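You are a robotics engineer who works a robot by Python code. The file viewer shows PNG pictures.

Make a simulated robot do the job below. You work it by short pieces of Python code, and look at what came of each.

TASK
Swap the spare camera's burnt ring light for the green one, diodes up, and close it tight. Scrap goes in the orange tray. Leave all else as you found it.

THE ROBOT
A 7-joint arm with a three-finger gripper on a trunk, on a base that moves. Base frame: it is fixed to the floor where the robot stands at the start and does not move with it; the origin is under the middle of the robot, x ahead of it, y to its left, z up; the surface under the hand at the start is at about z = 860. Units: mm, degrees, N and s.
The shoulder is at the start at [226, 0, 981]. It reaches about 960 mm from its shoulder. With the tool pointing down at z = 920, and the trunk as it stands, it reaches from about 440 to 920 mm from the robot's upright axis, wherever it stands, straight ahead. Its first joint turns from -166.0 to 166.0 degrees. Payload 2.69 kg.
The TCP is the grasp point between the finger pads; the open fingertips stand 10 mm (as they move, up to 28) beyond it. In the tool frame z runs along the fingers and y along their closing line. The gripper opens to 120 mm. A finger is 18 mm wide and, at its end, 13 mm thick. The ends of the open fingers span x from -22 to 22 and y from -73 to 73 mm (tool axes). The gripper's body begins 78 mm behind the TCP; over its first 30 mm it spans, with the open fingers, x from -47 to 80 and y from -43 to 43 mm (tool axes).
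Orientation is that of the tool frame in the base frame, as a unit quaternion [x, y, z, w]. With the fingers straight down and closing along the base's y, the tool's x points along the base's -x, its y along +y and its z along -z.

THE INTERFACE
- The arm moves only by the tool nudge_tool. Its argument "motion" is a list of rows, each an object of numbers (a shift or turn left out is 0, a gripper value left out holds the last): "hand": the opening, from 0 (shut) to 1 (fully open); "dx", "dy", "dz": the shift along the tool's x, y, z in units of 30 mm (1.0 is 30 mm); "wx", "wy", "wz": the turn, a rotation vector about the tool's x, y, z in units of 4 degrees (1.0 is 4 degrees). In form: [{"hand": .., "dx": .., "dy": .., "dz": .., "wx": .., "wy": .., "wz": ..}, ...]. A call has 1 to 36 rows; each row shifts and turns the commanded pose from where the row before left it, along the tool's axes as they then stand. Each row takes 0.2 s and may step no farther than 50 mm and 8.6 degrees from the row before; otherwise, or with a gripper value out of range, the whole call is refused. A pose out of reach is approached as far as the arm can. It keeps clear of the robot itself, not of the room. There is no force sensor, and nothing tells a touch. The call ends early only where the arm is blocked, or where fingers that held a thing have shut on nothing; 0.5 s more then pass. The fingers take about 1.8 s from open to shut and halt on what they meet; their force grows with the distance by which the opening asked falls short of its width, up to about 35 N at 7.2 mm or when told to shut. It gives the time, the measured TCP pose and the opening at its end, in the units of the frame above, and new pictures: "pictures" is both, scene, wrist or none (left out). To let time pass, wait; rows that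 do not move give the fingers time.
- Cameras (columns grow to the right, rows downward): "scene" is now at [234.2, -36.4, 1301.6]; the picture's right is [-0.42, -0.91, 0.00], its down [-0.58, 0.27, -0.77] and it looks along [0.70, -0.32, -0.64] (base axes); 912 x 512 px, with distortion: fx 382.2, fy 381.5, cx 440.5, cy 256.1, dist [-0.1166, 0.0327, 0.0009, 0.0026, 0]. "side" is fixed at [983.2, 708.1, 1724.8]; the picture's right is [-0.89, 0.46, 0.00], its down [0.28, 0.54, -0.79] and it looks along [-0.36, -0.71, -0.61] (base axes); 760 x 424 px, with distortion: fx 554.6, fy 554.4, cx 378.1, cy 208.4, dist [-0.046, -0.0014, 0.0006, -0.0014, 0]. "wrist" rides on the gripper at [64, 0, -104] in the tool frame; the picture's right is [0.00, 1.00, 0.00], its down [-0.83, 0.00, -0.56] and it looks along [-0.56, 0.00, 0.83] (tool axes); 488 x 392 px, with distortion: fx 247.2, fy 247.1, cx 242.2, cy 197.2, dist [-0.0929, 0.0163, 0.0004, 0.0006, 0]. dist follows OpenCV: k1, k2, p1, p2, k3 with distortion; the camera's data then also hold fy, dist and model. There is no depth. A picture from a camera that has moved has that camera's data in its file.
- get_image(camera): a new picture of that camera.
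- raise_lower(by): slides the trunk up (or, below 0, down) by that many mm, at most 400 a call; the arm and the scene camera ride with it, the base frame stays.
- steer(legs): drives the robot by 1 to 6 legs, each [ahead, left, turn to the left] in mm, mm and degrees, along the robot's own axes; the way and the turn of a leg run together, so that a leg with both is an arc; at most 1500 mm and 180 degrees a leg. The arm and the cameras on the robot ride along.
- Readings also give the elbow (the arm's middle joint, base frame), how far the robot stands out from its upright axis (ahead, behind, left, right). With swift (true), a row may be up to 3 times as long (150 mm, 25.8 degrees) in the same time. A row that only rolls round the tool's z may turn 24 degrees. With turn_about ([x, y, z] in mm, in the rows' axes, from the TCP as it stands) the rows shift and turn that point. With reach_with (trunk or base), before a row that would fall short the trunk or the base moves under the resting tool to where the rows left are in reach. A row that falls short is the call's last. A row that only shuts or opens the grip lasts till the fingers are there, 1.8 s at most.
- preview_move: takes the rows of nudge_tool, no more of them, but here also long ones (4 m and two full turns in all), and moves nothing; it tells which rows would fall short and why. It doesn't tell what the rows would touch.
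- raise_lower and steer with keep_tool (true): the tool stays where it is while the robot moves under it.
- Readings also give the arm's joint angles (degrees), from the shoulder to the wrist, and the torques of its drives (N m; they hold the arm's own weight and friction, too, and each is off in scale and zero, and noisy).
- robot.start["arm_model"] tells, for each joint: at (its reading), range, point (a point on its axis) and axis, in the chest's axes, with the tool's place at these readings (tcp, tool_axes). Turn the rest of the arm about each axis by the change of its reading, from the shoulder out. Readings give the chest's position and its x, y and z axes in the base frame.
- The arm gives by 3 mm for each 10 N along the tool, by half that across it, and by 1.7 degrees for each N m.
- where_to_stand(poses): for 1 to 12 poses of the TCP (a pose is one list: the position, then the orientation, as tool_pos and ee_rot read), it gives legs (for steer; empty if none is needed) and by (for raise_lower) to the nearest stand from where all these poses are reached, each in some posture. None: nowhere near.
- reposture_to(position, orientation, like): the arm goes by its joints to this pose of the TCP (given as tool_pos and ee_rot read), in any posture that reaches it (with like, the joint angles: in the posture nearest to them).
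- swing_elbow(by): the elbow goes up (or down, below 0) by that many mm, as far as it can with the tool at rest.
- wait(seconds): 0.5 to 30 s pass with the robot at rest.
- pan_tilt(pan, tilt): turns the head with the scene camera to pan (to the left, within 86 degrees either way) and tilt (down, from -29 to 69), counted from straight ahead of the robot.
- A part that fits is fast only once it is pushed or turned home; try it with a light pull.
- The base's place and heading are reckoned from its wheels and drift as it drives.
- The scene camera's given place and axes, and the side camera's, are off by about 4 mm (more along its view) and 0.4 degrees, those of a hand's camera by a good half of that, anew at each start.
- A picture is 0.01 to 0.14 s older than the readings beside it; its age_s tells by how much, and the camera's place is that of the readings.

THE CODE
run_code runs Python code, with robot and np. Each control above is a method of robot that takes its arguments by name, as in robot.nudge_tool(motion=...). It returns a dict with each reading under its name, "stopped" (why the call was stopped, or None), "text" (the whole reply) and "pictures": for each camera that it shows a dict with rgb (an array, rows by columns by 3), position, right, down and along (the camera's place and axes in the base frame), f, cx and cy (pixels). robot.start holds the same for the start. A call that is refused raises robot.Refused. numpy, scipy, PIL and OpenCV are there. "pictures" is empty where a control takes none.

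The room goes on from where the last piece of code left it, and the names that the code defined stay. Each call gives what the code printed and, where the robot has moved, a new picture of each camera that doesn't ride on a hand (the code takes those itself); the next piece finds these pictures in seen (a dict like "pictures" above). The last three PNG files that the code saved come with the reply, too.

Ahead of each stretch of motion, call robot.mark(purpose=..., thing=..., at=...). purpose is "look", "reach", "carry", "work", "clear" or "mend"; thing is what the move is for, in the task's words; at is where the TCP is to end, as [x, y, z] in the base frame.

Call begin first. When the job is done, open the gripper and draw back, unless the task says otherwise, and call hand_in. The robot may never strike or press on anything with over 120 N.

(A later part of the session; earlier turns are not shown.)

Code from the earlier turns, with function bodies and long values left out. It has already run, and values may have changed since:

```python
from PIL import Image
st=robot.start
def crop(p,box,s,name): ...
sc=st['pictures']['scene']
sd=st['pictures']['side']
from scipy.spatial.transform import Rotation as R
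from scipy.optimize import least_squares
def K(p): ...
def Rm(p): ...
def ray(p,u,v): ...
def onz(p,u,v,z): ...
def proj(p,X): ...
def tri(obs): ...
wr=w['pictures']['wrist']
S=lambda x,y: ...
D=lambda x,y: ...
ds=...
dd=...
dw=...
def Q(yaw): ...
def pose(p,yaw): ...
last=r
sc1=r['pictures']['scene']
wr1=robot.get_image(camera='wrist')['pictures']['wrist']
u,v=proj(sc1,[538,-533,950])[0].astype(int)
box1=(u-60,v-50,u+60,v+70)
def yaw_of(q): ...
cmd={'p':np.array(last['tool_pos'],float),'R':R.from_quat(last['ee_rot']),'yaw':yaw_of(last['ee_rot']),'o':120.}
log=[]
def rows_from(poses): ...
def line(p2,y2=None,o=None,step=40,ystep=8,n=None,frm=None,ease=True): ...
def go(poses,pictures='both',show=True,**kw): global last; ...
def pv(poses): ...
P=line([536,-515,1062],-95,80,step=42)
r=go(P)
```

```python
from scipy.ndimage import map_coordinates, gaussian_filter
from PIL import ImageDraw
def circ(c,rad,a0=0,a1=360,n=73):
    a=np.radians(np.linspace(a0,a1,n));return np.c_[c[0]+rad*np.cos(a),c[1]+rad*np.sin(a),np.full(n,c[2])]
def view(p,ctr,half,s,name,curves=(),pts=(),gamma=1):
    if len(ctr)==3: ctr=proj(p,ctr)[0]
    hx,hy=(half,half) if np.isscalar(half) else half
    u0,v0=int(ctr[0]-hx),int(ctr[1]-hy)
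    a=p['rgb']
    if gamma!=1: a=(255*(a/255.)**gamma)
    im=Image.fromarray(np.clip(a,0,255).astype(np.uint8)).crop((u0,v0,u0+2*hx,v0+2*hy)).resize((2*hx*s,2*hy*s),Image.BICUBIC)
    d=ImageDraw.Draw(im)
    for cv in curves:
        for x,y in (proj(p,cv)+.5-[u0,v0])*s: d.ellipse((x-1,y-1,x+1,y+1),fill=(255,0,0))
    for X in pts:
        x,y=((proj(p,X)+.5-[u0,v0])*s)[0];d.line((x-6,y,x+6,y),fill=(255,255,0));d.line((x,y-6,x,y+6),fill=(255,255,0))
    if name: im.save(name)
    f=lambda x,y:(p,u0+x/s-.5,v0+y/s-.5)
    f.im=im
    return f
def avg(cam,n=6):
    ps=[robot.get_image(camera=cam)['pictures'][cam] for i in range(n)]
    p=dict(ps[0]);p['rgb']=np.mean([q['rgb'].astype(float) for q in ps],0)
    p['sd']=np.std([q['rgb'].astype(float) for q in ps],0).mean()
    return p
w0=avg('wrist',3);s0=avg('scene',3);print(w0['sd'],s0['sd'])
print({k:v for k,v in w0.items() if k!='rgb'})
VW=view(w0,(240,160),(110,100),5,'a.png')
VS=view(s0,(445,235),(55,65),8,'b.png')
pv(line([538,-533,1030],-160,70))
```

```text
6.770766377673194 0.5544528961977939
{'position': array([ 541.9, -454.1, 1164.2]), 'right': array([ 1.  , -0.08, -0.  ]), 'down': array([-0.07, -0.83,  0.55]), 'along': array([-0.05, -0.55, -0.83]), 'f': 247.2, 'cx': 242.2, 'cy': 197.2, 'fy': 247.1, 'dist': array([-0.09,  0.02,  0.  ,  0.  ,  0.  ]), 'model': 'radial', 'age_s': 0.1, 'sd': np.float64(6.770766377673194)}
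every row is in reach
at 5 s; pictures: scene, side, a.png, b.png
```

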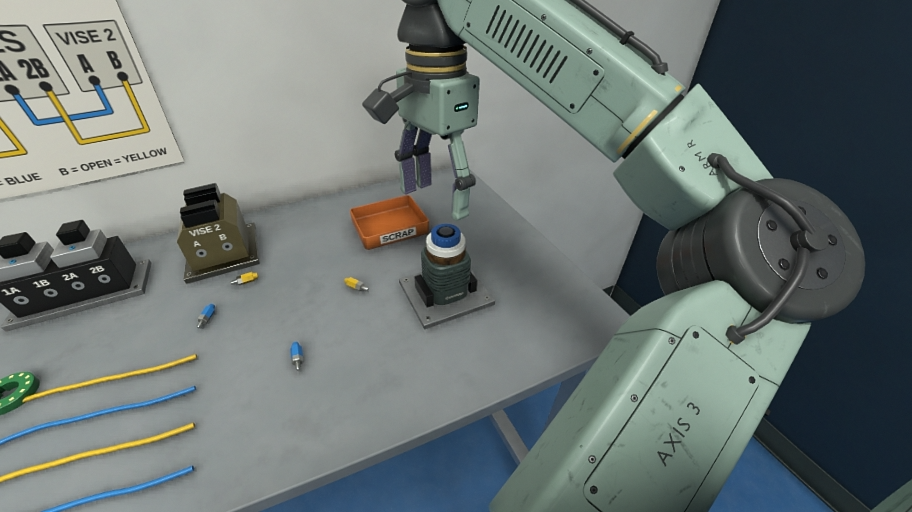

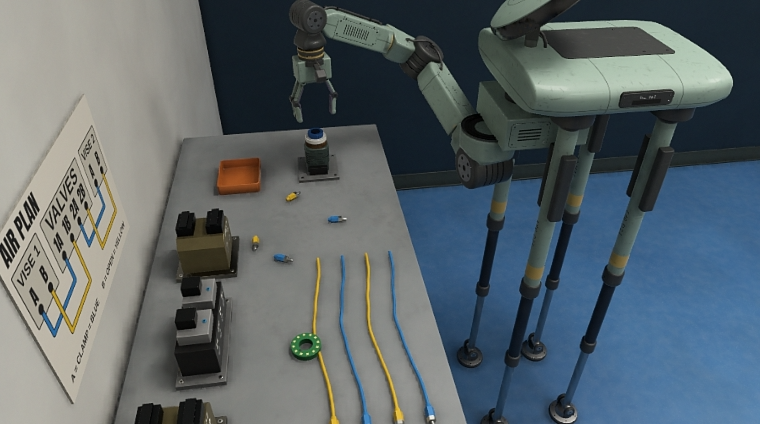

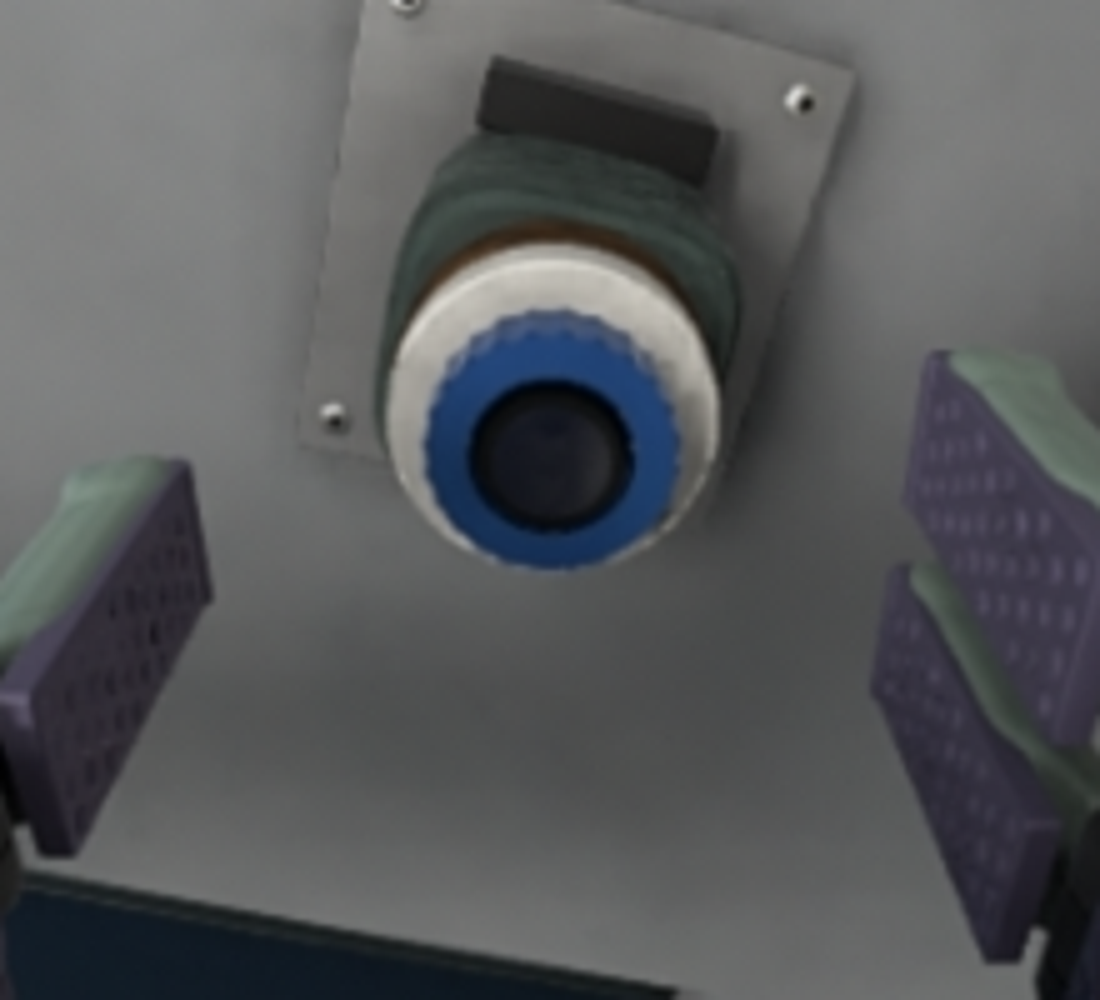

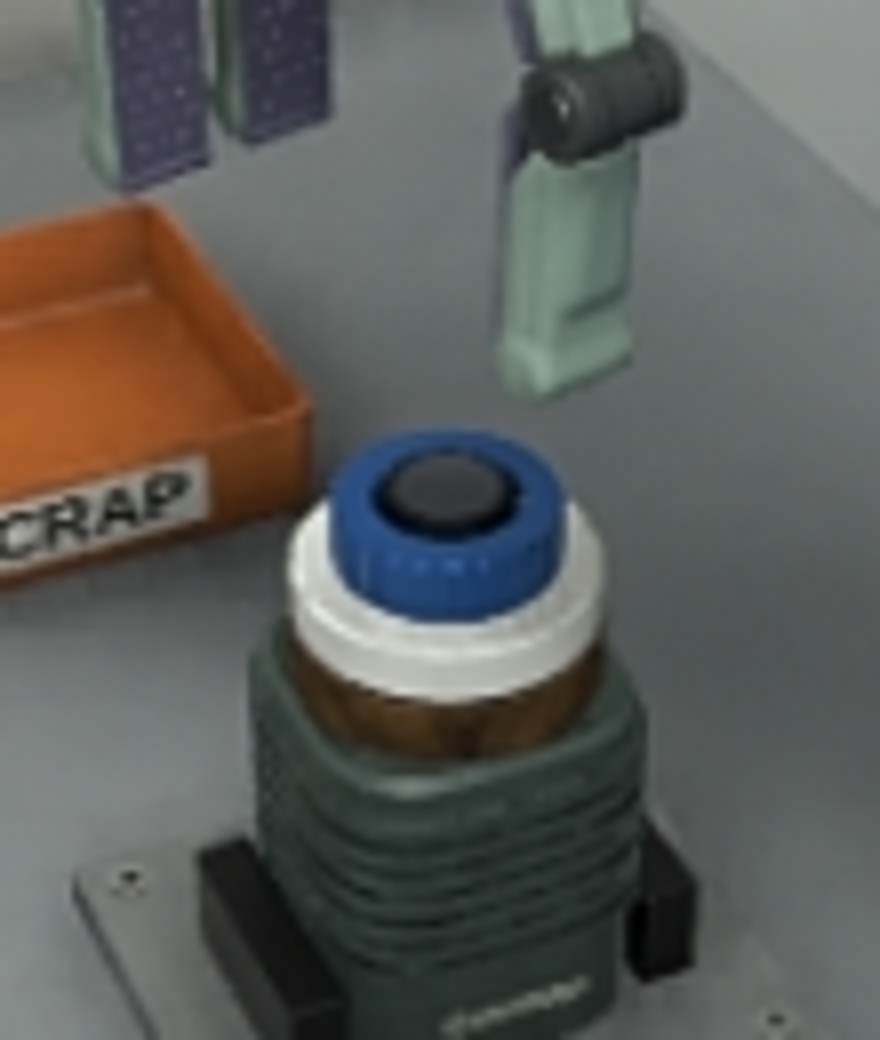

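```python
def toolcam(p,r):
    Rt=R.from_quat(r['ee_rot']);q=dict(p)
    q['position']=Rt.inv().apply(p['position']-np.array(r['tool_pos']))
    for k in('right','down','along'): q[k]=Rt.inv().apply(p[k])
    return q
np.set_printoptions(precision=4)
t0=toolcam(wr,st);t1=toolcam(w0,log[0])
for t in(t0,t1): print([t[k] for k in('position','right','down','along')])
np.set_printoptions(precision=2)
def ony(p,u,v,y):
    d=ray(p,u,v); o=np.array(p['position'],float); return o+d*(y-o[1])/d[1]
for (x,y),yy in zip([(247,326),(262,381),(724,282),(708,343),(699,372),(686,418)],[-60,-60,60,60,60,60]):
    print(ony(t0,x/2-.5,y/2-.5,yy))
for (x,y),yy in zip([(188,462),(213,600),(928,353),(905,500),(893,568),(871,688)],[-40,-40,40,40,40,40]):
    print(ony(t0,*VW(x,y)[1:],yy))
print('nut top',tri([VW(553,457),VS(448,492)]),tri([VW(553,457),VS(448,492),D(693,127)]))
W24=lambda x,y:(w0,x/2.4-.5,y/2.4-.5)
print('screw',tri([W24(697,191),VS(128,878)]),tri([W24(473,344),VS(775,1019)]))
Rt=R.from_quat(log[0]['ee_rot'])
for a,b in [((928,353),(122,195)),((871,688),(331,120))]:
    X,e=tri([VW(*a),VS(*b)]);print(Rt.inv().apply(X-log[0]['tool_pos']),e)
```

```text
[array([  63.9,   -0.2, -104.4]), array([0.0036, 1.    , 0.0008]), array([-0.8306,  0.0034, -0.5568]), array([-0.5568,  0.0013,  0.8306])]
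[array([  65.1924,   -0.269 , -101.2585]), array([ 0.0043,  1.    , -0.0002]), array([-0.8291,  0.0035, -0.5591]), array([-0.559 ,  0.0024,  0.8292])]
[ 10.71 -60.     5.92]
[ -5.51 -60.     5.73]
[20.28 60.   12.43]
[ 3.   60.   12.25]
[-6.49 60.   12.82]
[-22.6   60.    12.88]
[ 11.55 -40.    16.67]
[ -5.63 -40.    17.21]
[20.06 40.   27.68]
[ 2.37 40.   27.41]
[-6.85 40.   27.71]
[-24.93  40.    28.48]
nut top (array([ 532.4, -530.4,  989.1]), [array([-1.4,  3.6]), array([-1.9,  0.9])]) (array([ 535.1, -533.1,  984.3]), [array([2.4, 4. ]), array([-1.8,  2.1]), array([ 0.7, -0.6])])
screw (array([ 587.2, -496.1,  882.8]), [array([-1. ,  1.7]), array([-1.2,  0.1])]) (array([ 474.8, -562.4,  878.9]), [array([-1. ,  2.9]), array([-2.2,  1.1])])
[24.4  35.47 17.19] [array([-1.3,  2.3]), array([-0.9,  0.2])]
[-17.93  35.92  18.54] [array([-1.2,  3.6]), array([-1.4,  0.9])]
at 5 s; pictures: none, as the robot has not moved
```

```python
np.set_printoptions(precision=4)
for i in range(3):
    g=robot.get_image(camera='wrist');p=g['pictures']['wrist'];print(g['text'],g['taken'],p['position'],p['right'],p['along'],p['rgb'].mean())
p=log[0]['pictures']['wrist'];print(p['position'],p['right'],p['along'],p['rgb'].mean())
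for p in (log[0]['pictures']['scene'],s0,sc1,seen['scene']): print(p['position'],p['right'],p['along'])
for p in (sd,seen['side']): print(p['position'],p['right'],p['along'])
r=robot.preview_move(motion=[{'dx':0}]);print(r)
np.set_printoptions(precision=2)
```

```text
taken  [ 541.9 -454.1 1164.2] [ 0.9966 -0.0819 -0.003 ] [-0.0478 -0.55   -0.8338] 87.22078175532508
taken  [ 541.9 -454.1 1164.2] [ 0.9966 -0.0819 -0.003 ] [-0.0478 -0.55   -0.8338] 94.8154343704695
taken  [ 541.9 -454.1 1164.2] [ 0.9966 -0.0819 -0.003 ] [-0.0478 -0.55   -0.8338] 94.74529699174752
[ 541.9 -454.1 1164.2] [ 0.9966 -0.0819 -0.003 ] [-0.0478 -0.55   -0.8338] 99.70876547340248
[ 219.8 -235.4 1301.7] [-0.6789 -0.7342  0.    ] [ 0.5653 -0.5227 -0.6382]
[ 219.8 -235.4 1301.7] [-0.6789 -0.7342  0.    ] [ 0.5653 -0.5227 -0.6382]
[ 219.8 -235.3 1301.6] [-0.6787 -0.7344 -0.0002] [ 0.5654 -0.5223 -0.6383]
[ 219.8 -235.4 1301.7] [-0.6789 -0.7342  0.    ] [ 0.5653 -0.5227 -0.6382]
[ 983.2  708.1 1724.8] [-0.8898  0.4564  0.    ] [-0.3618 -0.7054 -0.6095]
[ 983.2  708.1 1724.8] [-0.8898  0.4564  0.    ] [-0.3618 -0.7054 -0.6095]
{'stopped': None, 'text': 'every row is in reach', 'every row is in reach': '', 'pictures': {}}
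at 5 s; pictures: scene, side
```

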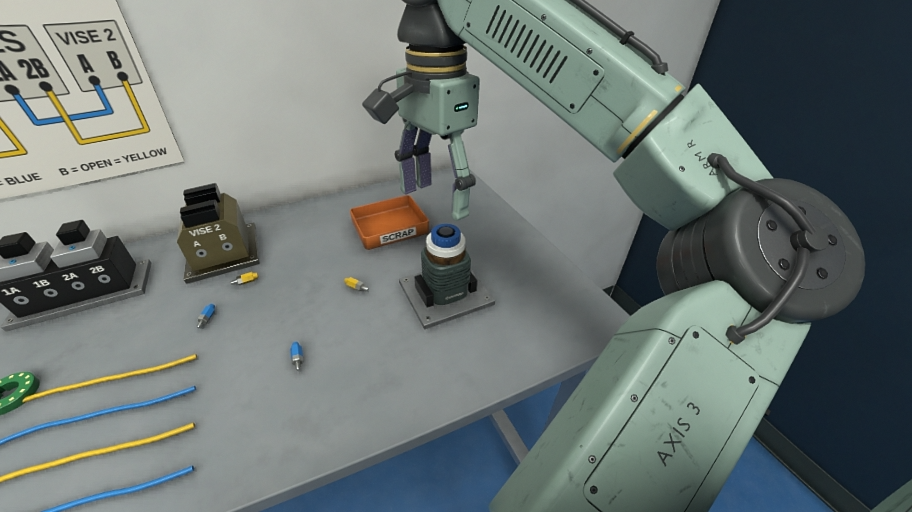

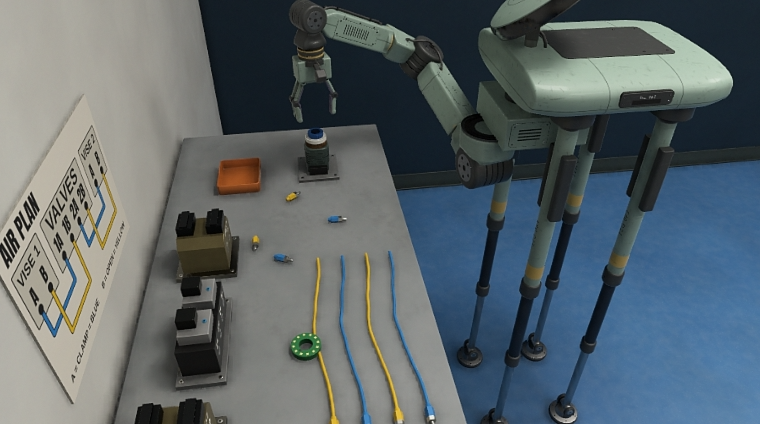

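```python
am=st['arm_model']
def fk(j,r=None):
    T=np.eye(4);out=[]
    for a,a0,pt,ax in zip(j,am['at'],am['point'],am['axis']):
        ax=np.array(ax)/np.linalg.norm(ax);pt=np.array(pt)
        out.append(T[:3,:3]@pt+T[:3,3])
        M=np.eye(4);M[:3,:3]=R.from_rotvec(ax*np.radians(a-a0)).as_matrix();M[:3,3]=pt-M[:3,:3]@pt;T=T@M
    p=T[:3,:3]@am['tcp']+T[:3,3];Rr=T[:3,:3]@np.array(am['tool_axes']).T
    if r is not None:
        C=np.array(r['chest axes']).T;p=C@p+r['chest position'];Rr=C@Rr;out=[C@o+r['chest position'] for o in out]
    return p,R.from_matrix(Rr),out
Mn=np.array([[0,1,0],[-0.83,0,-0.5575],[-0.5575,0,0.83]]);u_,s_,vt_=np.linalg.svd(Mn);Mn=u_@vt_
def camtool(p):
    Rt=Rm(p).T@Mn; return p['position']-Rt@[64,0,-104],R.from_matrix(Rt)
def chk(r):
    pc,yc=r['cmd'][:2]
    for nm,(p,Rr) in (('read',(np.array(r['tool_pos']),R.from_quat(r['ee_rot']))),('fk',fk(r['joint angles'],r)[:2]),('cam',camtool(r['pictures']['wrist']))):
        print('  ',nm,p-pc,np.degrees((Rr*Q(yc).inv()).as_rotvec()))
chk(log[0])
print(fk(log[0]['joint angles'],log[0])[2][3])
print(camtool(wr)[0],camtool(wr)[1].as_quat()*100,camtool(wr1)[0],camtool(wr1)[1].as_quat()*100)
print(fk(st['joint angles'],log[0])[0])
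```

```text
read [ 0.3 -3.2  0.4] [0.49 0.14 0.06]
   fk [ 0.84 -1.75 -0.2 ] [0.33 0.13 0.03]
   cam [ 0.4  -2.17 -2.22] [0.39 0.14 0.3 ]
[ 216.1  -527.04 1131.16]
[ 510.8   136.14 1101.74] [ -0.18 100.    -0.04  -0.05] [ 536.21 -153.81 1101.74] [15.23 98.83  0.06 -0.12]
[ 536.17 -155.61 1102.04]
at 5 s; pictures: none, as the robot has not moved
```

```python
print(onz(*VW(553,457),984))
for y in (-110,-130,-150,-160,-165,-175,-200):
    print(y,end=' ');pv(line(cmd['p'],y))
P=line([535,-533,998],-155,70)
for y in (150,170,180,200):
    print(y,end=' ');pv(P+line([535,-533,998],y,frm=P[-1],ystep=20))
```

```text
[ 533.49 -529.64  984.  ]
-110 every row is in reach
-130 every row is in reach
-150 every row is in reach
-160 every row is in reach
-165 every row is in reach
-175 would fall short: row 10, 11 (row 10: the arm would meet the robot's body; short by 0.0 mm and 5.0 degrees; another posture of the arm reaches the last pose; with reach_with the robot looks for a place from which the rows are in reach)
-200 would fall short: row 11, 12, 13, 14, 15 (row 11: the arm would meet the robot's body; short by 0.0 mm and 7.0 degrees; another posture of the arm reaches the last pose; with reach_with the robot looks for a place from which the rows are in reach)
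150 every row is in reach
170 every row is in reach
180 every row is in reach
200 would fall short: row 27, 28 (row 27: joint 6, 7 at its end (1 is at the shoulder); short by 2.0 mm and 9.0 degrees; another posture of the arm reaches the last pose; with reach_with the robot looks for a place from which the rows are in reach)
at 5 s; pictures: scene, side
```

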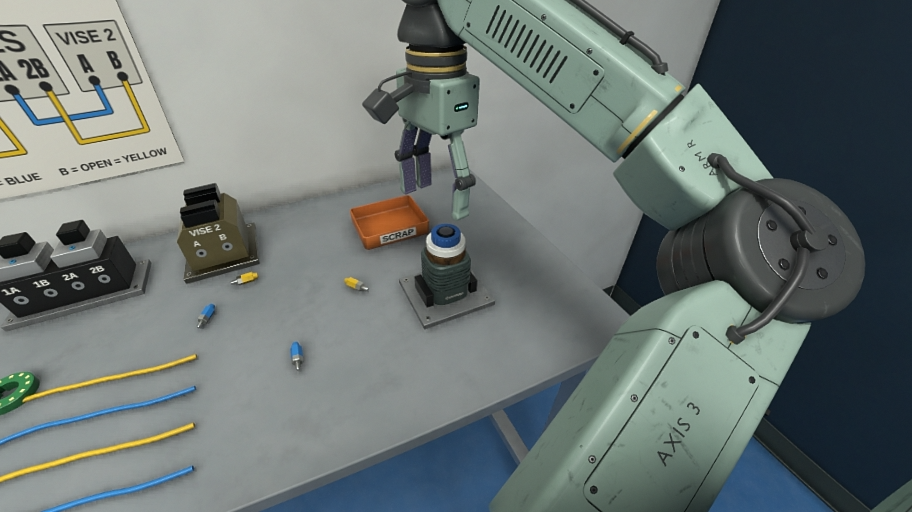

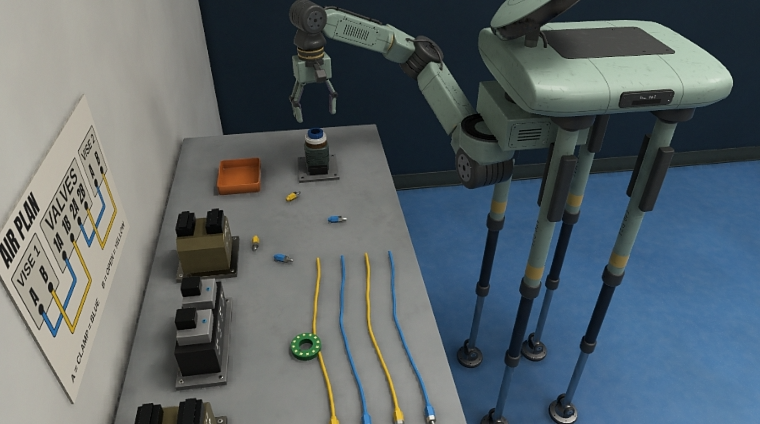

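```python
r=go(line([535,-529,1022],-152,64));chk(r)
print([l for l in r['text'].split('\n') if 'allow' in l])
w1=avg('wrist',3);s1=avg('scene',3)
VW1=view(w1,(240,160),(120,110),5,'a.png')
VS1=view(s1,(445,235),(55,65),8,'b.png')
crop(r['pictures']['wrist'],(0,0,488,392),2.4,'c.png')
```

```text
# 1 t 6.9 stopped None cmd [ 535. -529. 1022.] -152.0 meas [533.9, -529.8, 1023.5] err [-1.1 -0.8  1.5] rot err [ 0.11  0.5  -0.23] open 64.1
   j [82.4, 112.6, -67.6, 96.1, 116.3, -108.5, 156.9] tq [-0.1, 15.86, 8.87, -3.57, -0.09, -0.05, 0.02] elbow [197.7, -527.2, 1133.4] base [5.7, -131.3, -17.8] chest [128.4, -167.3, 981.3]
   read [-1.1 -0.8  1.5] [ 0.11  0.5  -0.23]
   fk [-0.46 -0.78  0.66] [ 0.08  0.51 -0.25]
   cam [ 0.16 -2.25  0.66] [0.12 0.33 0.13]
["joints allow a turn about the tool's z of: [10.0, -330.0]"]
at 7 s; pictures: scene, side, a.png, b.png, c.png
```

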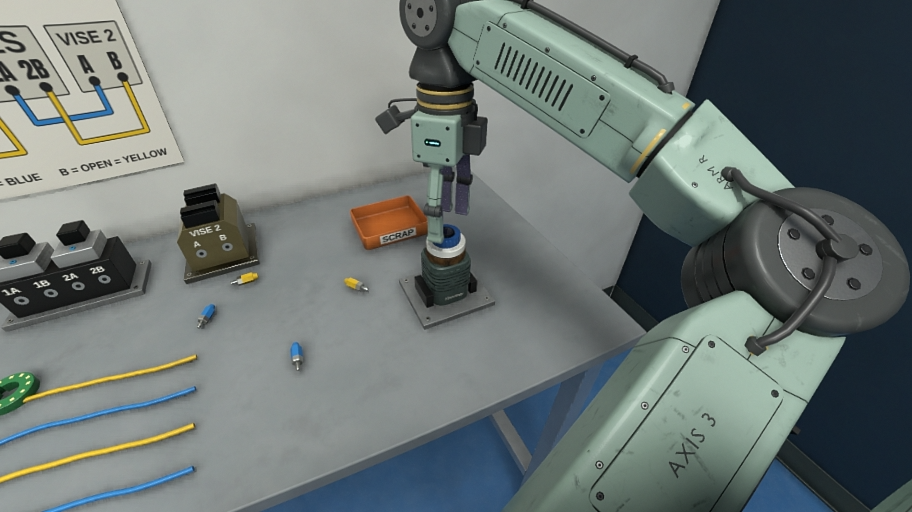

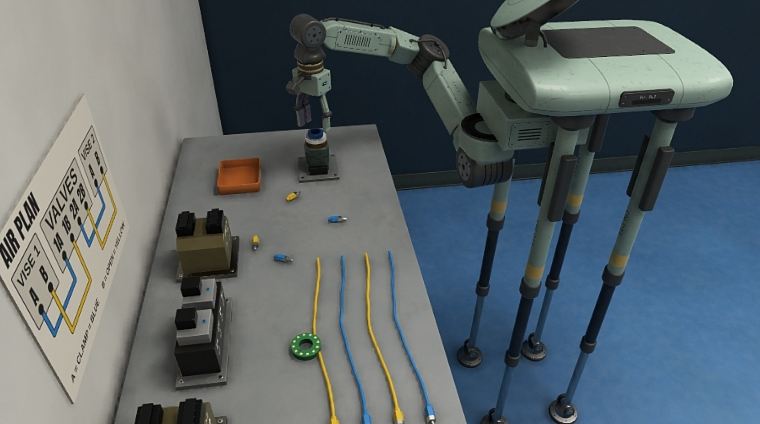

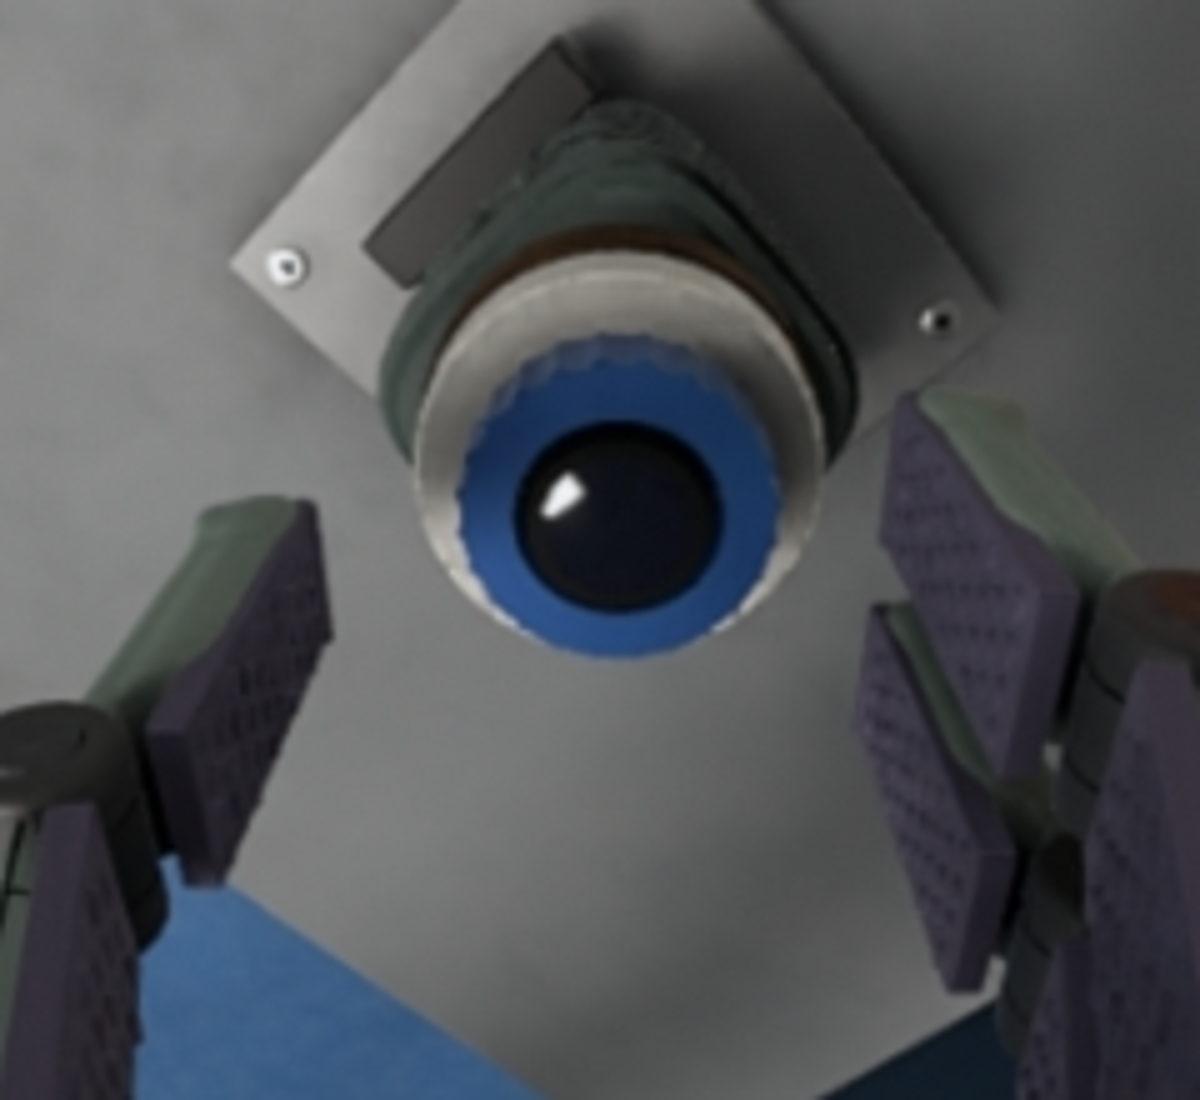

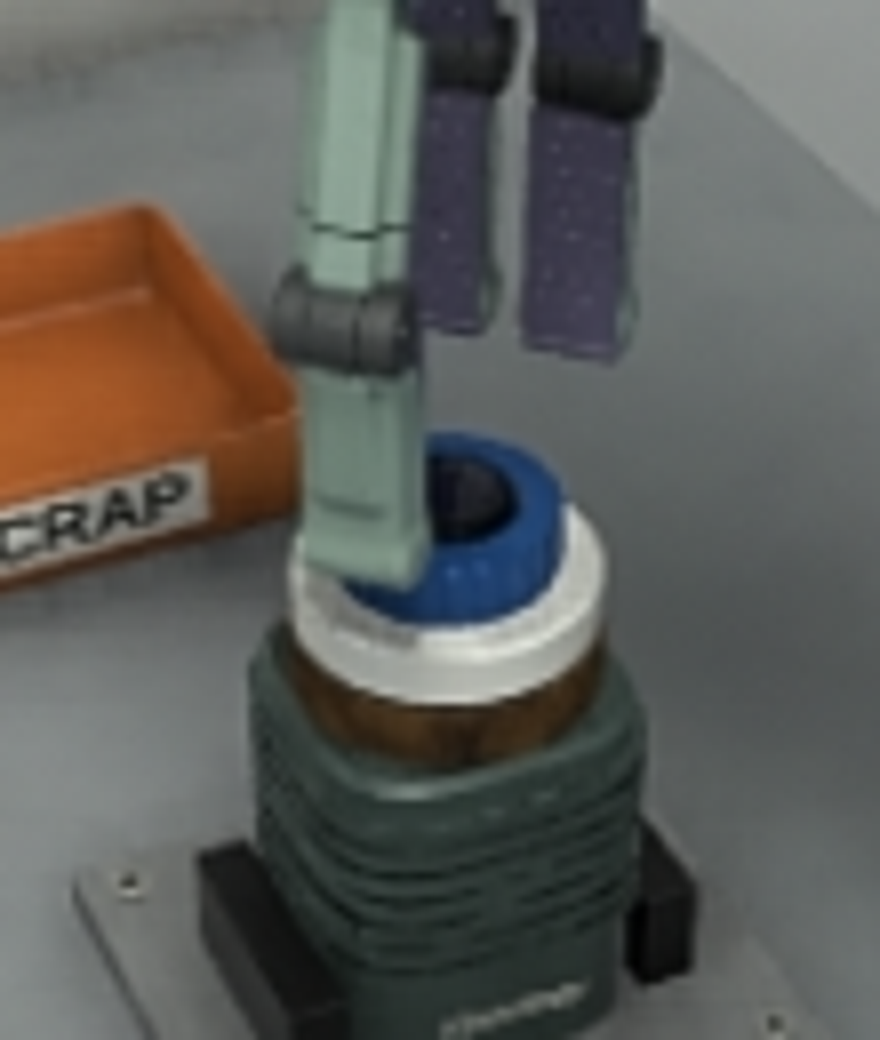

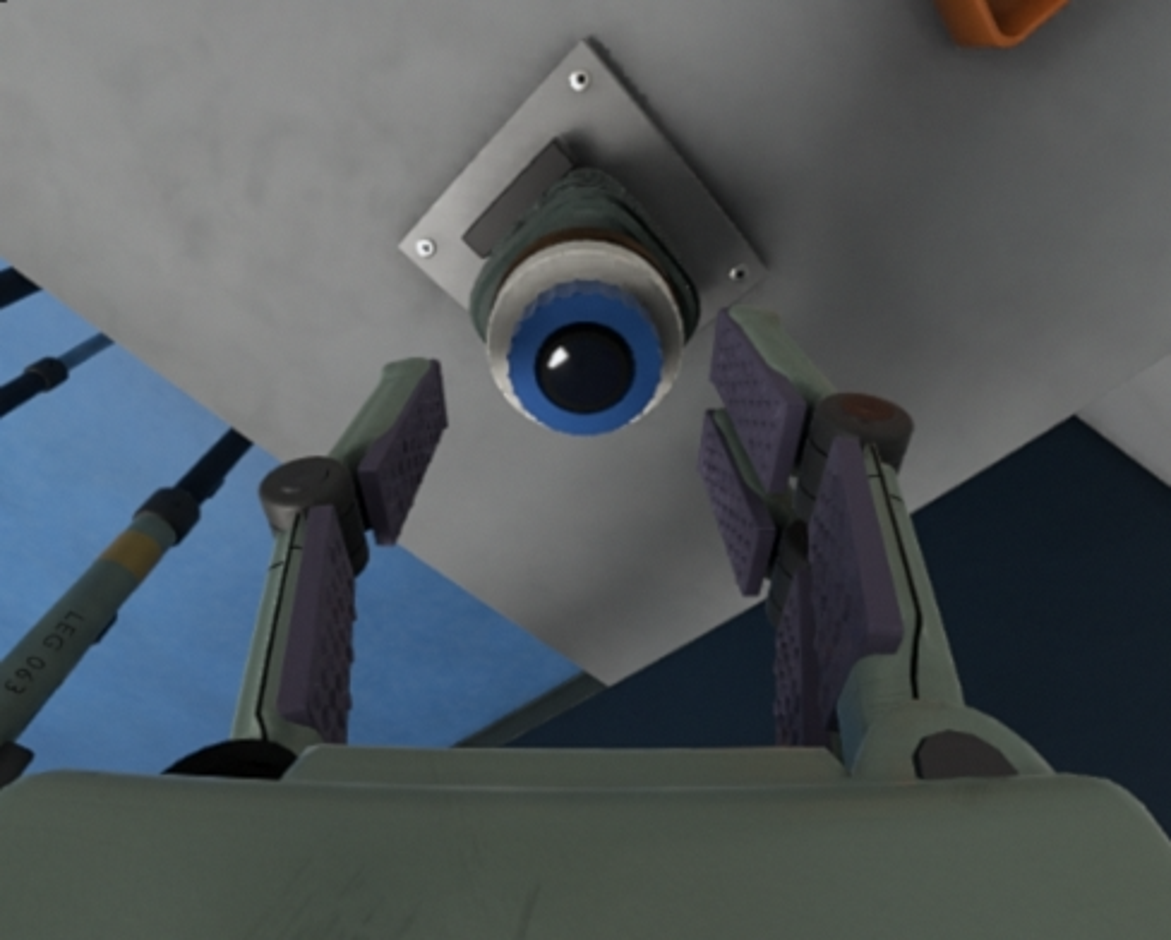

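```python
def toolpose(r,wp=None):
    wp=wp or r['pictures']['wrist']
    a=(np.array(r['tool_pos']),R.from_quat(r['ee_rot']));b=fk(r['joint angles'],r)[:2];c=camtool(wp)
    return (a[0]+1.5*b[0]+c[0])/3.5,R.concatenate([a[1],b[1],c[1]]).mean([1,1.5,.7])
shots={}   # name -> kind, picture, pre-steer?, toolpose
shots['sc']=('scene',sc,1,None);shots['sd']=('side',sd,1,None);shots['wr']=('wrist',wr,1,'T_')
shots['wr1']=('wrist',wr1,0,'Ts');shots['w0']=('wrist',w0,0,'T0');shots['w1']=('wrist',w1,0,'T1');shots['s0']=('scene',s0,0,'T0');shots['s1']=('scene',s1,0,'T1')
TP={'T_':toolpose(st,wr),'T0':toolpose(log[0]),'T1':toolpose(log[1]),'Ts':(np.array([536.1,-154.8,1101.6]),Q(-17.72))}
obs=[]
def ob(s,name,t,sig=.5): obs.append((s,name,np.array(t[-2:],float),sig))
z2=lambda x,y:(x/2-.5,y/2-.5);z24=lambda x,y:(x/2.4-.5,y/2.4-.5)
ob('sc','nut',S(782,316));ob('sd','nut',D(693,127));ob('w0','nut',VW(553,457));ob('w1','nut',VW1(619,517));ob('s0','nut',VS(448,492))
for n,a,b in (('A',S(427,556),D(615,405)),('B',S(562,768),D(812,388)),('C',S(888,735),D(794,272))): ob('sc',n,a);ob('sd',n,b)
ob('sd','D',D(606,288))
ob('w0','A',z24(697,191));ob('w0','B',z24(507,141));ob('w0','C',z24(473,344))
ob('w1','A',z24(579,79));ob('w1','B',VW1(288,267));ob('w1','D',VW1(938,319))
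ob('s0','A',VS(128,878));ob('s0','C',VS(775,1019))
ob('wr1','B',z2(78,291));ob('wr1','A',z2(120,389))
for i in range(0,12,3):
    a,b,c=ds[i],dd[i],dw[i]
    ob('sc','d%d'%i,(230+a[0]/12-.5,245+a[1]/12-.5),.3);ob('sd','d%d'%i,(270+b[0]/12-.5,320+b[1]/12-.5),.3);ob('wr','d%d'%i,(160+c[0]/14-.5,220+c[1]/14-.5),.3)
FX=[(9,-1),(-9,-1),(22,1),(4,1),(-4,1),(-22,1)]
for s,o,L,f in (('wr',120,[(247,326),(262,381),(724,282),(708,343),(699,372),(686,418)],z2),('w0',80,[(188,462),(213,600),(928,353),(905,500),(893,568),(871,688)],VW),('w1',64,[(316,503),(334,637),(897,395),(880,540),(870,607),(853,722)],VW1)):
    for (x,sg),uv in zip(FX,L): ob(s,('f',x,sg,o),f(*uv),.8)
ob('s0',('f',22,1,80),VS(122,195),.7);ob('s0',('f',4,1,80),VS(210,163),.7);ob('s0',('f',-4,1,80),VS(247,148),.7);ob('s0',('f',-22,1,80),VS(331,120),.7)
ob('s1',('f',4,1,64),VS1(479,337),.7);ob('s1',('f',-4,1,64),VS1(522,347),.7);ob('s1',('f',-22,1,64),VS1(614,365),.7)
def tipz(o,th0):
    th0=np.radians(th0);L=18/(1-np.cos(th0));s=np.sin(th0)-(120-o)/2/L
    return 28-L*(1-np.sqrt(1-s*s))
def bundle(verbose=True):
    names=sorted({o[1] for o in obs if isinstance(o[1],str)});tn=list(TP)
    X0=[tri([(shots[o[0]][1],*o[2]) for o in obs if o[1]==n])[0] for n in names]
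    sig=np.r_[3,3,5,.3,.3,.3, 3,3,5,.3,.3,.3, 1.7,1.7,2.5,.2,.2,.2, 5,5,.5, 10, np.tile([.6,.6,.6,.08,.08,.08],len(tn))]
    def unpack(x):
        e={'scene':x[0:6],'side':x[6:12],'wrist':x[12:18]};od=x[18:21];th=42+x[21]
        T={n:(TP[n][0]+x[22+6*i:25+6*i],R.from_rotvec(np.radians(x[25+6*i:28+6*i]))*TP[n][1]) for i,n in enumerate(tn)}
        P=dict(zip(names,x[len(sig):].reshape(-1,3)));C={}
        for s,(k,p,pre,t) in shots.items():
            if k=='wrist': pos=T[t][0]+T[t][1].apply([64,0,-104]);M=Mn@T[t][1].as_matrix().T
            else: pos=p['position'];M=Rm(p)
            pos=pos+M.T@e[k][:3];M=R.from_rotvec(np.radians(e[k][3:])).as_matrix()@M
            if pre:
                Z=R.from_euler('z',od[2],degrees=True).as_matrix();pos=Z@pos+[od[0],od[1],0];M=M@Z.T
            q=dict(p);q.update(position=pos,right=M[0],down=M[1],along=M[2]);C[s]=q
        return C,T,P,th
    def res(x):
        C,T,P,th=unpack(x);out=[x[:len(sig)]/sig]
        for s,n,uv,sg in obs:
            if isinstance(n,str): X=P[n]
            else: t=T[shots[s][3]];X=t[0]+t[1].apply([n[1],n[2]*n[3]/2,tipz(n[3],th)])
            out.append((proj(C[s],X)[0]-uv)/sg)
        return np.concatenate(out)
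    so=least_squares(res,np.r_[np.zeros(len(sig)),np.ravel(X0)],x_scale='jac')
    cov=np.linalg.inv(so.jac.T@so.jac);sdv=np.sqrt(np.diag(cov))
    C,T,P,th=unpack(so.x)
    if verbose:
        print('chi2',2*so.cost,len(so.fun)-len(so.x));print(so.x[:18].reshape(3,6),so.x[18:22],sdv[12:22]);print(so.x[22:len(sig)].reshape(-1,6))
        for n,s in zip(names,sdv[len(sig):].reshape(-1,3)): print(n,P[n],s)
        for o,e in zip(obs,so.fun[len(sig):].reshape(-1,2)):
            if abs(e).max()>1.8: print('res',o[:2],e)
    return C,T,P,th,so.x
C,T,PT,th,xx=bundle()
print([ (o,round(tipz(o,th),1)) for o in (120,80,64,58,44,30)])
print('nut in tool',T['T1'][1].inv().apply(PT['nut']-T['T1'][0]),'base',PT['nut']-T['T1'][0])
n=PT['nut']
cur=[circ(n,14),circ(n,22),circ(n-[0,0,16],22),circ(n-[0,0,16],30),circ(n-[0,0,28],30),circ(n-[0,0,42],29)]
view(C['s0'],(445,245),(35,35),14,'a.png',cur);view(C['w1'],(243,140),(60,60),8,'b.png',cur)
```

```text
chi2 54.0667830321056 91
[[-3.46  1.37 -0.28  0.35 -0.09 -0.27]
 [ 1.18 -0.12  1.45 -0.   -0.11  0.26]
 [ 1.16 -0.77  0.14  0.33 -0.2   0.24]] [ 0.06  0.46 -0.05  2.95] [0.37 0.39 0.33 0.11 0.12 0.1  0.4  0.97 0.1  2.47]
[[ 0.13  0.32  0.04  0.02 -0.01  0.03]
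 [ 0.06 -0.23 -0.09 -0.03  0.01  0.  ]
 [-0.36 -0.02 -0.04  0.02 -0.01 -0.  ]
 [ 0.01 -0.11  0.14 -0.02 -0.    0.  ]]
A [ 592.49 -498.29  870.68] [0.58 0.61 1.23]
B [ 507.64 -470.38  869.5 ] [0.54 0.58 1.19]
C [ 475.99 -564.74  870.25] [0.67 0.9  1.44]
D [ 561.17 -592.52  870.45] [0.79 1.37 2.79]
d0 [807.84  56.26 872.98] [1.7  1.19 1.67]
d3 [774.74  55.06 872.94] [1.61 1.14 1.67]
d6 [775.84  22.14 873.07] [1.55 1.16 1.63]
d9 [809.11  23.12 873.08] [1.64 1.2  1.63]
nut [ 535.1  -532.09  982.31] [0.49 0.55 0.95]
res ('wr', ('f', 22, 1, 120)) [ 0.24 -1.97]
res ('wr', ('f', -22, 1, 120)) [-0.91  2.6 ]
res ('w1', ('f', -22, 1, 64)) [0.01 1.93]
[(120, np.float64(10.0)), (80, np.float64(23.3)), (64, np.float64(26.0)), (58, np.float64(26.7)), (44, np.float64(27.8)), (30, np.float64(28.0))]
nut in tool [ 0.2   2.3  40.53] base [  0.93  -1.86 -40.54]
at 7 s; pictures: a.png, b.png
```

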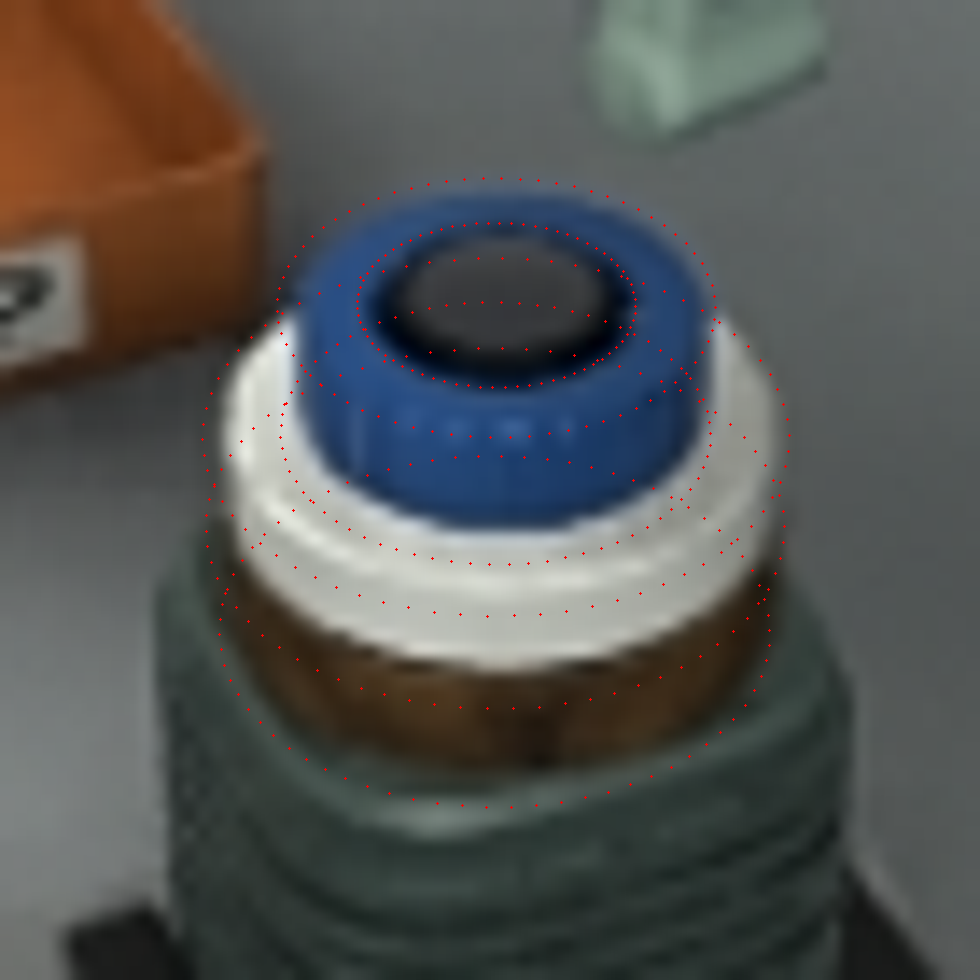

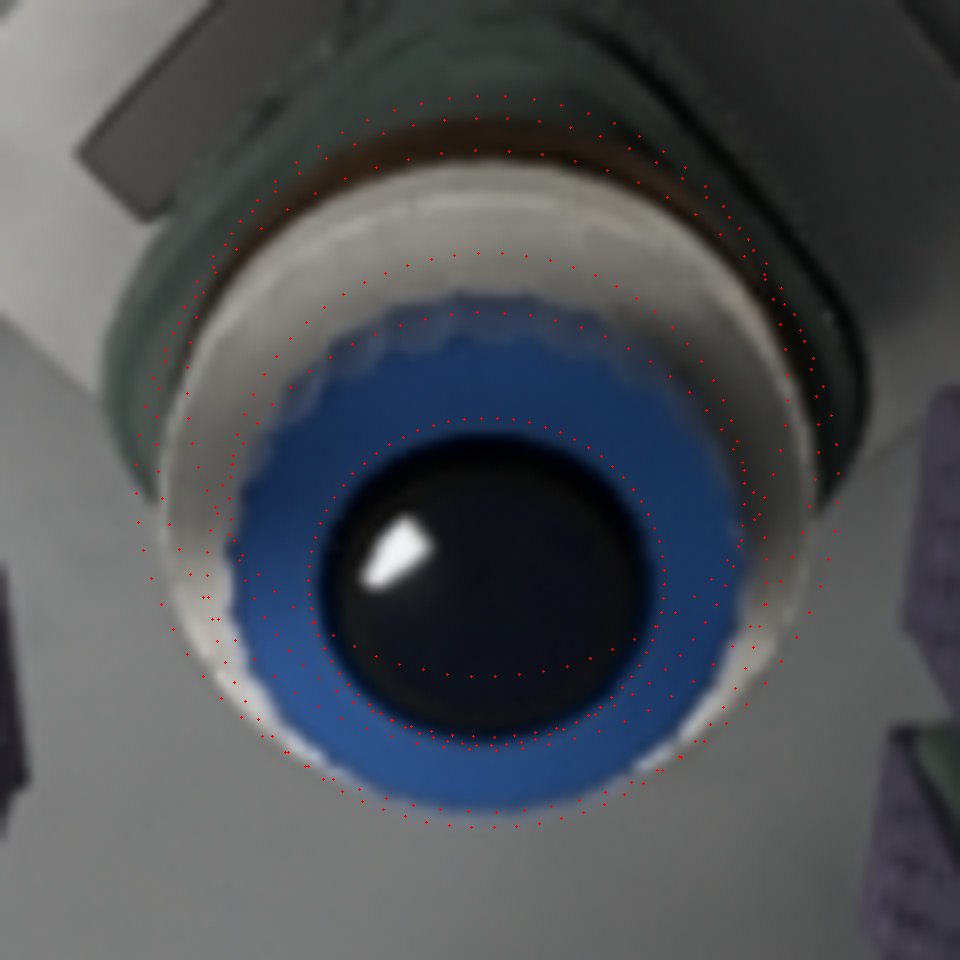

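```python
def edges(p,c,rad,arcs,fn,sign=1,rng=2.5,n=40):
    # edge points near a level circle; sign +1: fn rises outward
    I=fn(np.asarray(p['rgb'],float));out=[]
    for a0,a1 in arcs:
        m=max(3,int(n*(a1-a0)/360))
        A=proj(p,circ(c,rad,a0,a1,m));B=proj(p,circ(c,rad,a0+.5,a1+.5,m));O=proj(p,circ(c,rad+.5,a0,a1,m))
        for a,b,o in zip(A,B,O):
            t=b-a;nr=np.array([t[1],-t[0]]);nr/=np.linalg.norm(nr)
            if nr@(o-a)<0:nr=-nr
            s=np.arange(-rng-1,rng+1.01,.1);q=a+s[:,None]*nr
            v=map_coordinates(I,[q[:,1],q[:,0]],order=3);g=gaussian_filter(np.gradient(v)*sign,4)[10:-10]
            k=g.argmax()
            if 0<k<len(g)-1: out.append(q[k+10])
    return np.array(out)
lum=lambda a:a.mean(2);blue=lambda a:a[...,2];red=lambda a:a[...,0];grn=lambda a:a[...,1]
def fitc(p,E,z,rad=None,c=None):
    def f(x):
        zz=z if rad is None else x[2];rr=x[2] if rad is None else rad
        cc=x[:2] if c is None else c
        P=np.array([onz(p,u,v,zz) for u,v in E]);return np.linalg.norm(P[:,:2]-cc,axis=1)-rr
    P=np.array([onz(p,u,v,z) for u,v in E])
    so=least_squares(f,[*P.mean(0)[:2],20 if rad is None else z],loss='soft_l1',f_scale=.2)
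    return so.x,round(float(np.median(abs(so.fun))),2),len(E)
n=PT['nut']
for s in('w0','w1'):
    p=C[s]
    print(s,'bore',fitc(p,edges(p,n,13.2,[(0,355)],blue),n[2]))
    print(s,'nut',fitc(p,edges(p,n,20.6,[(-175,-5)] if s=='w0' else [(125,290)],red),n[2]))
p=C['s0'];b=137
print('s0 bore',fitc(p,edges(p,n,13.2,[(0,355)],blue,rng=1.5),n[2]))
print('nut bottom',fitc(p,edges(p,n-[0,0,13],20.6,[(b-50,b+50)],red),969,20.6,n[:2]))
print('nut top far',fitc(p,edges(p,n,20.6,[(b+130,b+230)],red),982,20.6,n[:2]))
print('white bottom',fitc(p,edges(p,n-[0,0,23],28,[(b-50,b+50)],lum,-1),959,28,n[:2]))
print('brown bottom',fitc(p,edges(p,n-[0,0,37],28,[(b-50,b+50)],grn,1),945,28,n[:2]))
p=C['w1']
print('white bottom w1',fitc(p,edges(p,n-[0,0,23],28,[(-25,85)],lum,-1),959,None,n[:2]))
print('brown bottom w1',fitc(p,edges(p,n-[0,0,37],28,[(-10,70)],grn,1),945,None,n[:2]))
G=np.mean([PT['d%d'%i] for i in(0,3,6,9)],0);print(G)
cur=[circ(G-[0,0,.5],12.5),circ(G-[0,0,.5],29),circ(G-[0,0,13.5],29)]
view(C['sc'],G,24,20,'a.png',cur);view(C['sd'],G,24,20,'b.png',cur)
```

```text
w0 bore (array([ 534.85, -532.34,   13.24]), 0.06, 39)
w0 nut (array([ 535.06, -531.94,   20.31]), 0.14, 18)
w1 bore (array([ 534.67, -532.25,   13.28]), 0.05, 39)
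w1 nut (array([ 534.8 , -532.15,   20.13]), 0.16, 18)
s0 bore (array([ 534.56, -532.45,   13.41]), 0.21, 39)
nut bottom (array([ 522.57, -520.59,  969.36]), 0.28, 11)
nut top far (array([ 547.38, -543.23,  981.41]), 0.23, 11)
white bottom (array([ 516.94, -515.25,  958.13]), 0.34, 11)
brown bottom (array([ 516.01, -515.17,  942.6 ]), 1.04, 9)
white bottom w1 (array([ 554.81, -520.68,   27.55]), 0.07, 12)
brown bottom w1 (array([ 554.78, -516.6 ,   28.08]), 0.25, 6)
[791.88  39.14 873.02]
at 7 s; pictures: a.png, b.png
```

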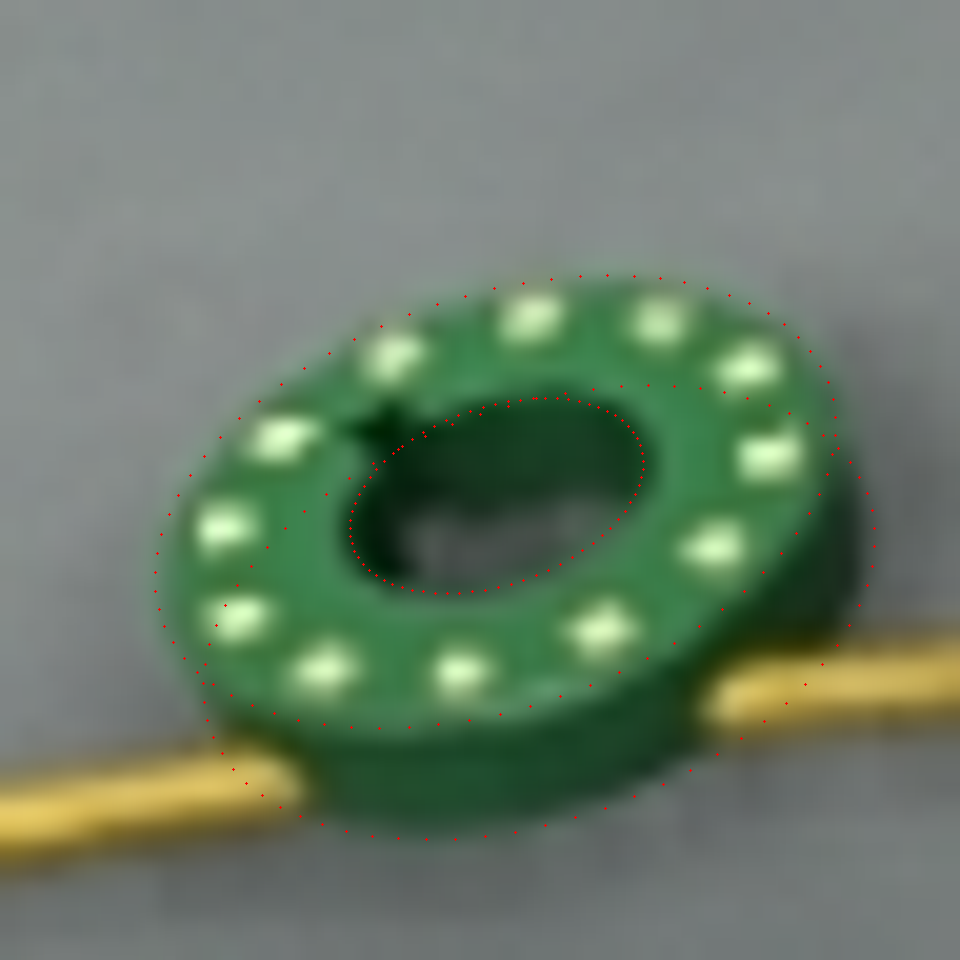

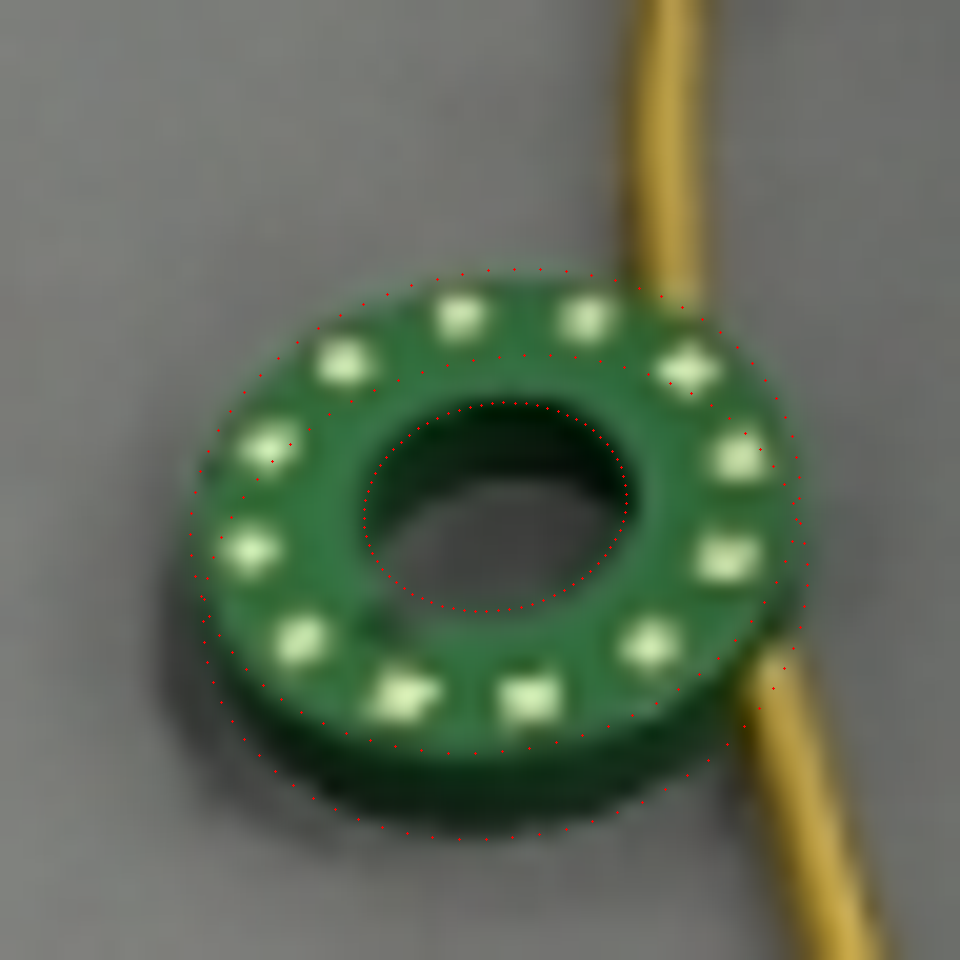

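```python
AX=np.array([535.6,-531.0])
P=line([*AX,999],step=12,ease=False)
P+=[(P[-1][0],P[-1][1],None),(P[-1][0],P[-1][1],28)]
r=go(P);chk(r)
EW=xx[12:18].copy();ES=xx[0:6].copy()
def fixcam(p,pos,M,e):
    pos=pos+M.T@e[:3];M=R.from_rotvec(np.radians(e[3:])).as_matrix()@M
    q=dict(p);q.update(position=pos,right=M[0],down=M[1],along=M[2]);return q
def wtool(p): return fixcam(p,np.array([64,0,-104.]),Mn,EW)
def wbase(p,t): return fixcam(p,t[0]+t[1].apply([64,0,-104]),Mn@t[1].as_matrix().T,EW)
def sbase(p): return fixcam(p,p['position'],Rm(p),ES)
def look(r,ctr=None,half=(45,50)):
    view(r['pictures']['wrist'],(242,170),(120,100),5,'a.png',gamma=.8)
    view(sbase(r['pictures']['scene']),ctr if ctr is not None else r['cmd'][0]-[0,0,25],half,10,'b.png',gamma=.8)
look(r)
t=toolpose(r);p=wbase(r['pictures']['wrist'],t);print(t[0],fitc(p,edges(p,n,13.2,[(0,355)],blue),n[2]),fitc(p,edges(p,n,13.2,[(0,355)],blue),n[2],13.26))
```

```text
# 2 t 8.5 stopped None cmd [ 535.6 -531.   999. ] -152.0 meas [535.5, -531.2, 1000.3] err [-0.1 -0.2  1.3] rot err [-0.06  0.22  0.02] open 40.2
   j [83.0, 110.6, -68.7, 98.7, 114.4, -106.6, 157.4] tq [0.23, 15.44, 9.47, -4.43, -0.79, 0.42, 0.14] elbow [194.1, -530.8, 1120.6] base [5.7, -131.3, -17.8] chest [128.3, -167.1, 981.3]
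   read [-0.1 -0.2  1.3] [-0.06  0.22  0.02]
   fk [-0.24 -0.2   1.56] [-0.21  0.14 -0.07]
   cam [-0.6  -0.65 -0.36] [-0.12  0.08  0.29]
[ 535.3  -531.33  999.94] (array([ 535.59, -532.04,   13.28]), 0.05, 39) (array([ 535.7 , -531.98,  982.53]), 0.05, 39)
at 9 s; pictures: scene, side, a.png, b.png
```

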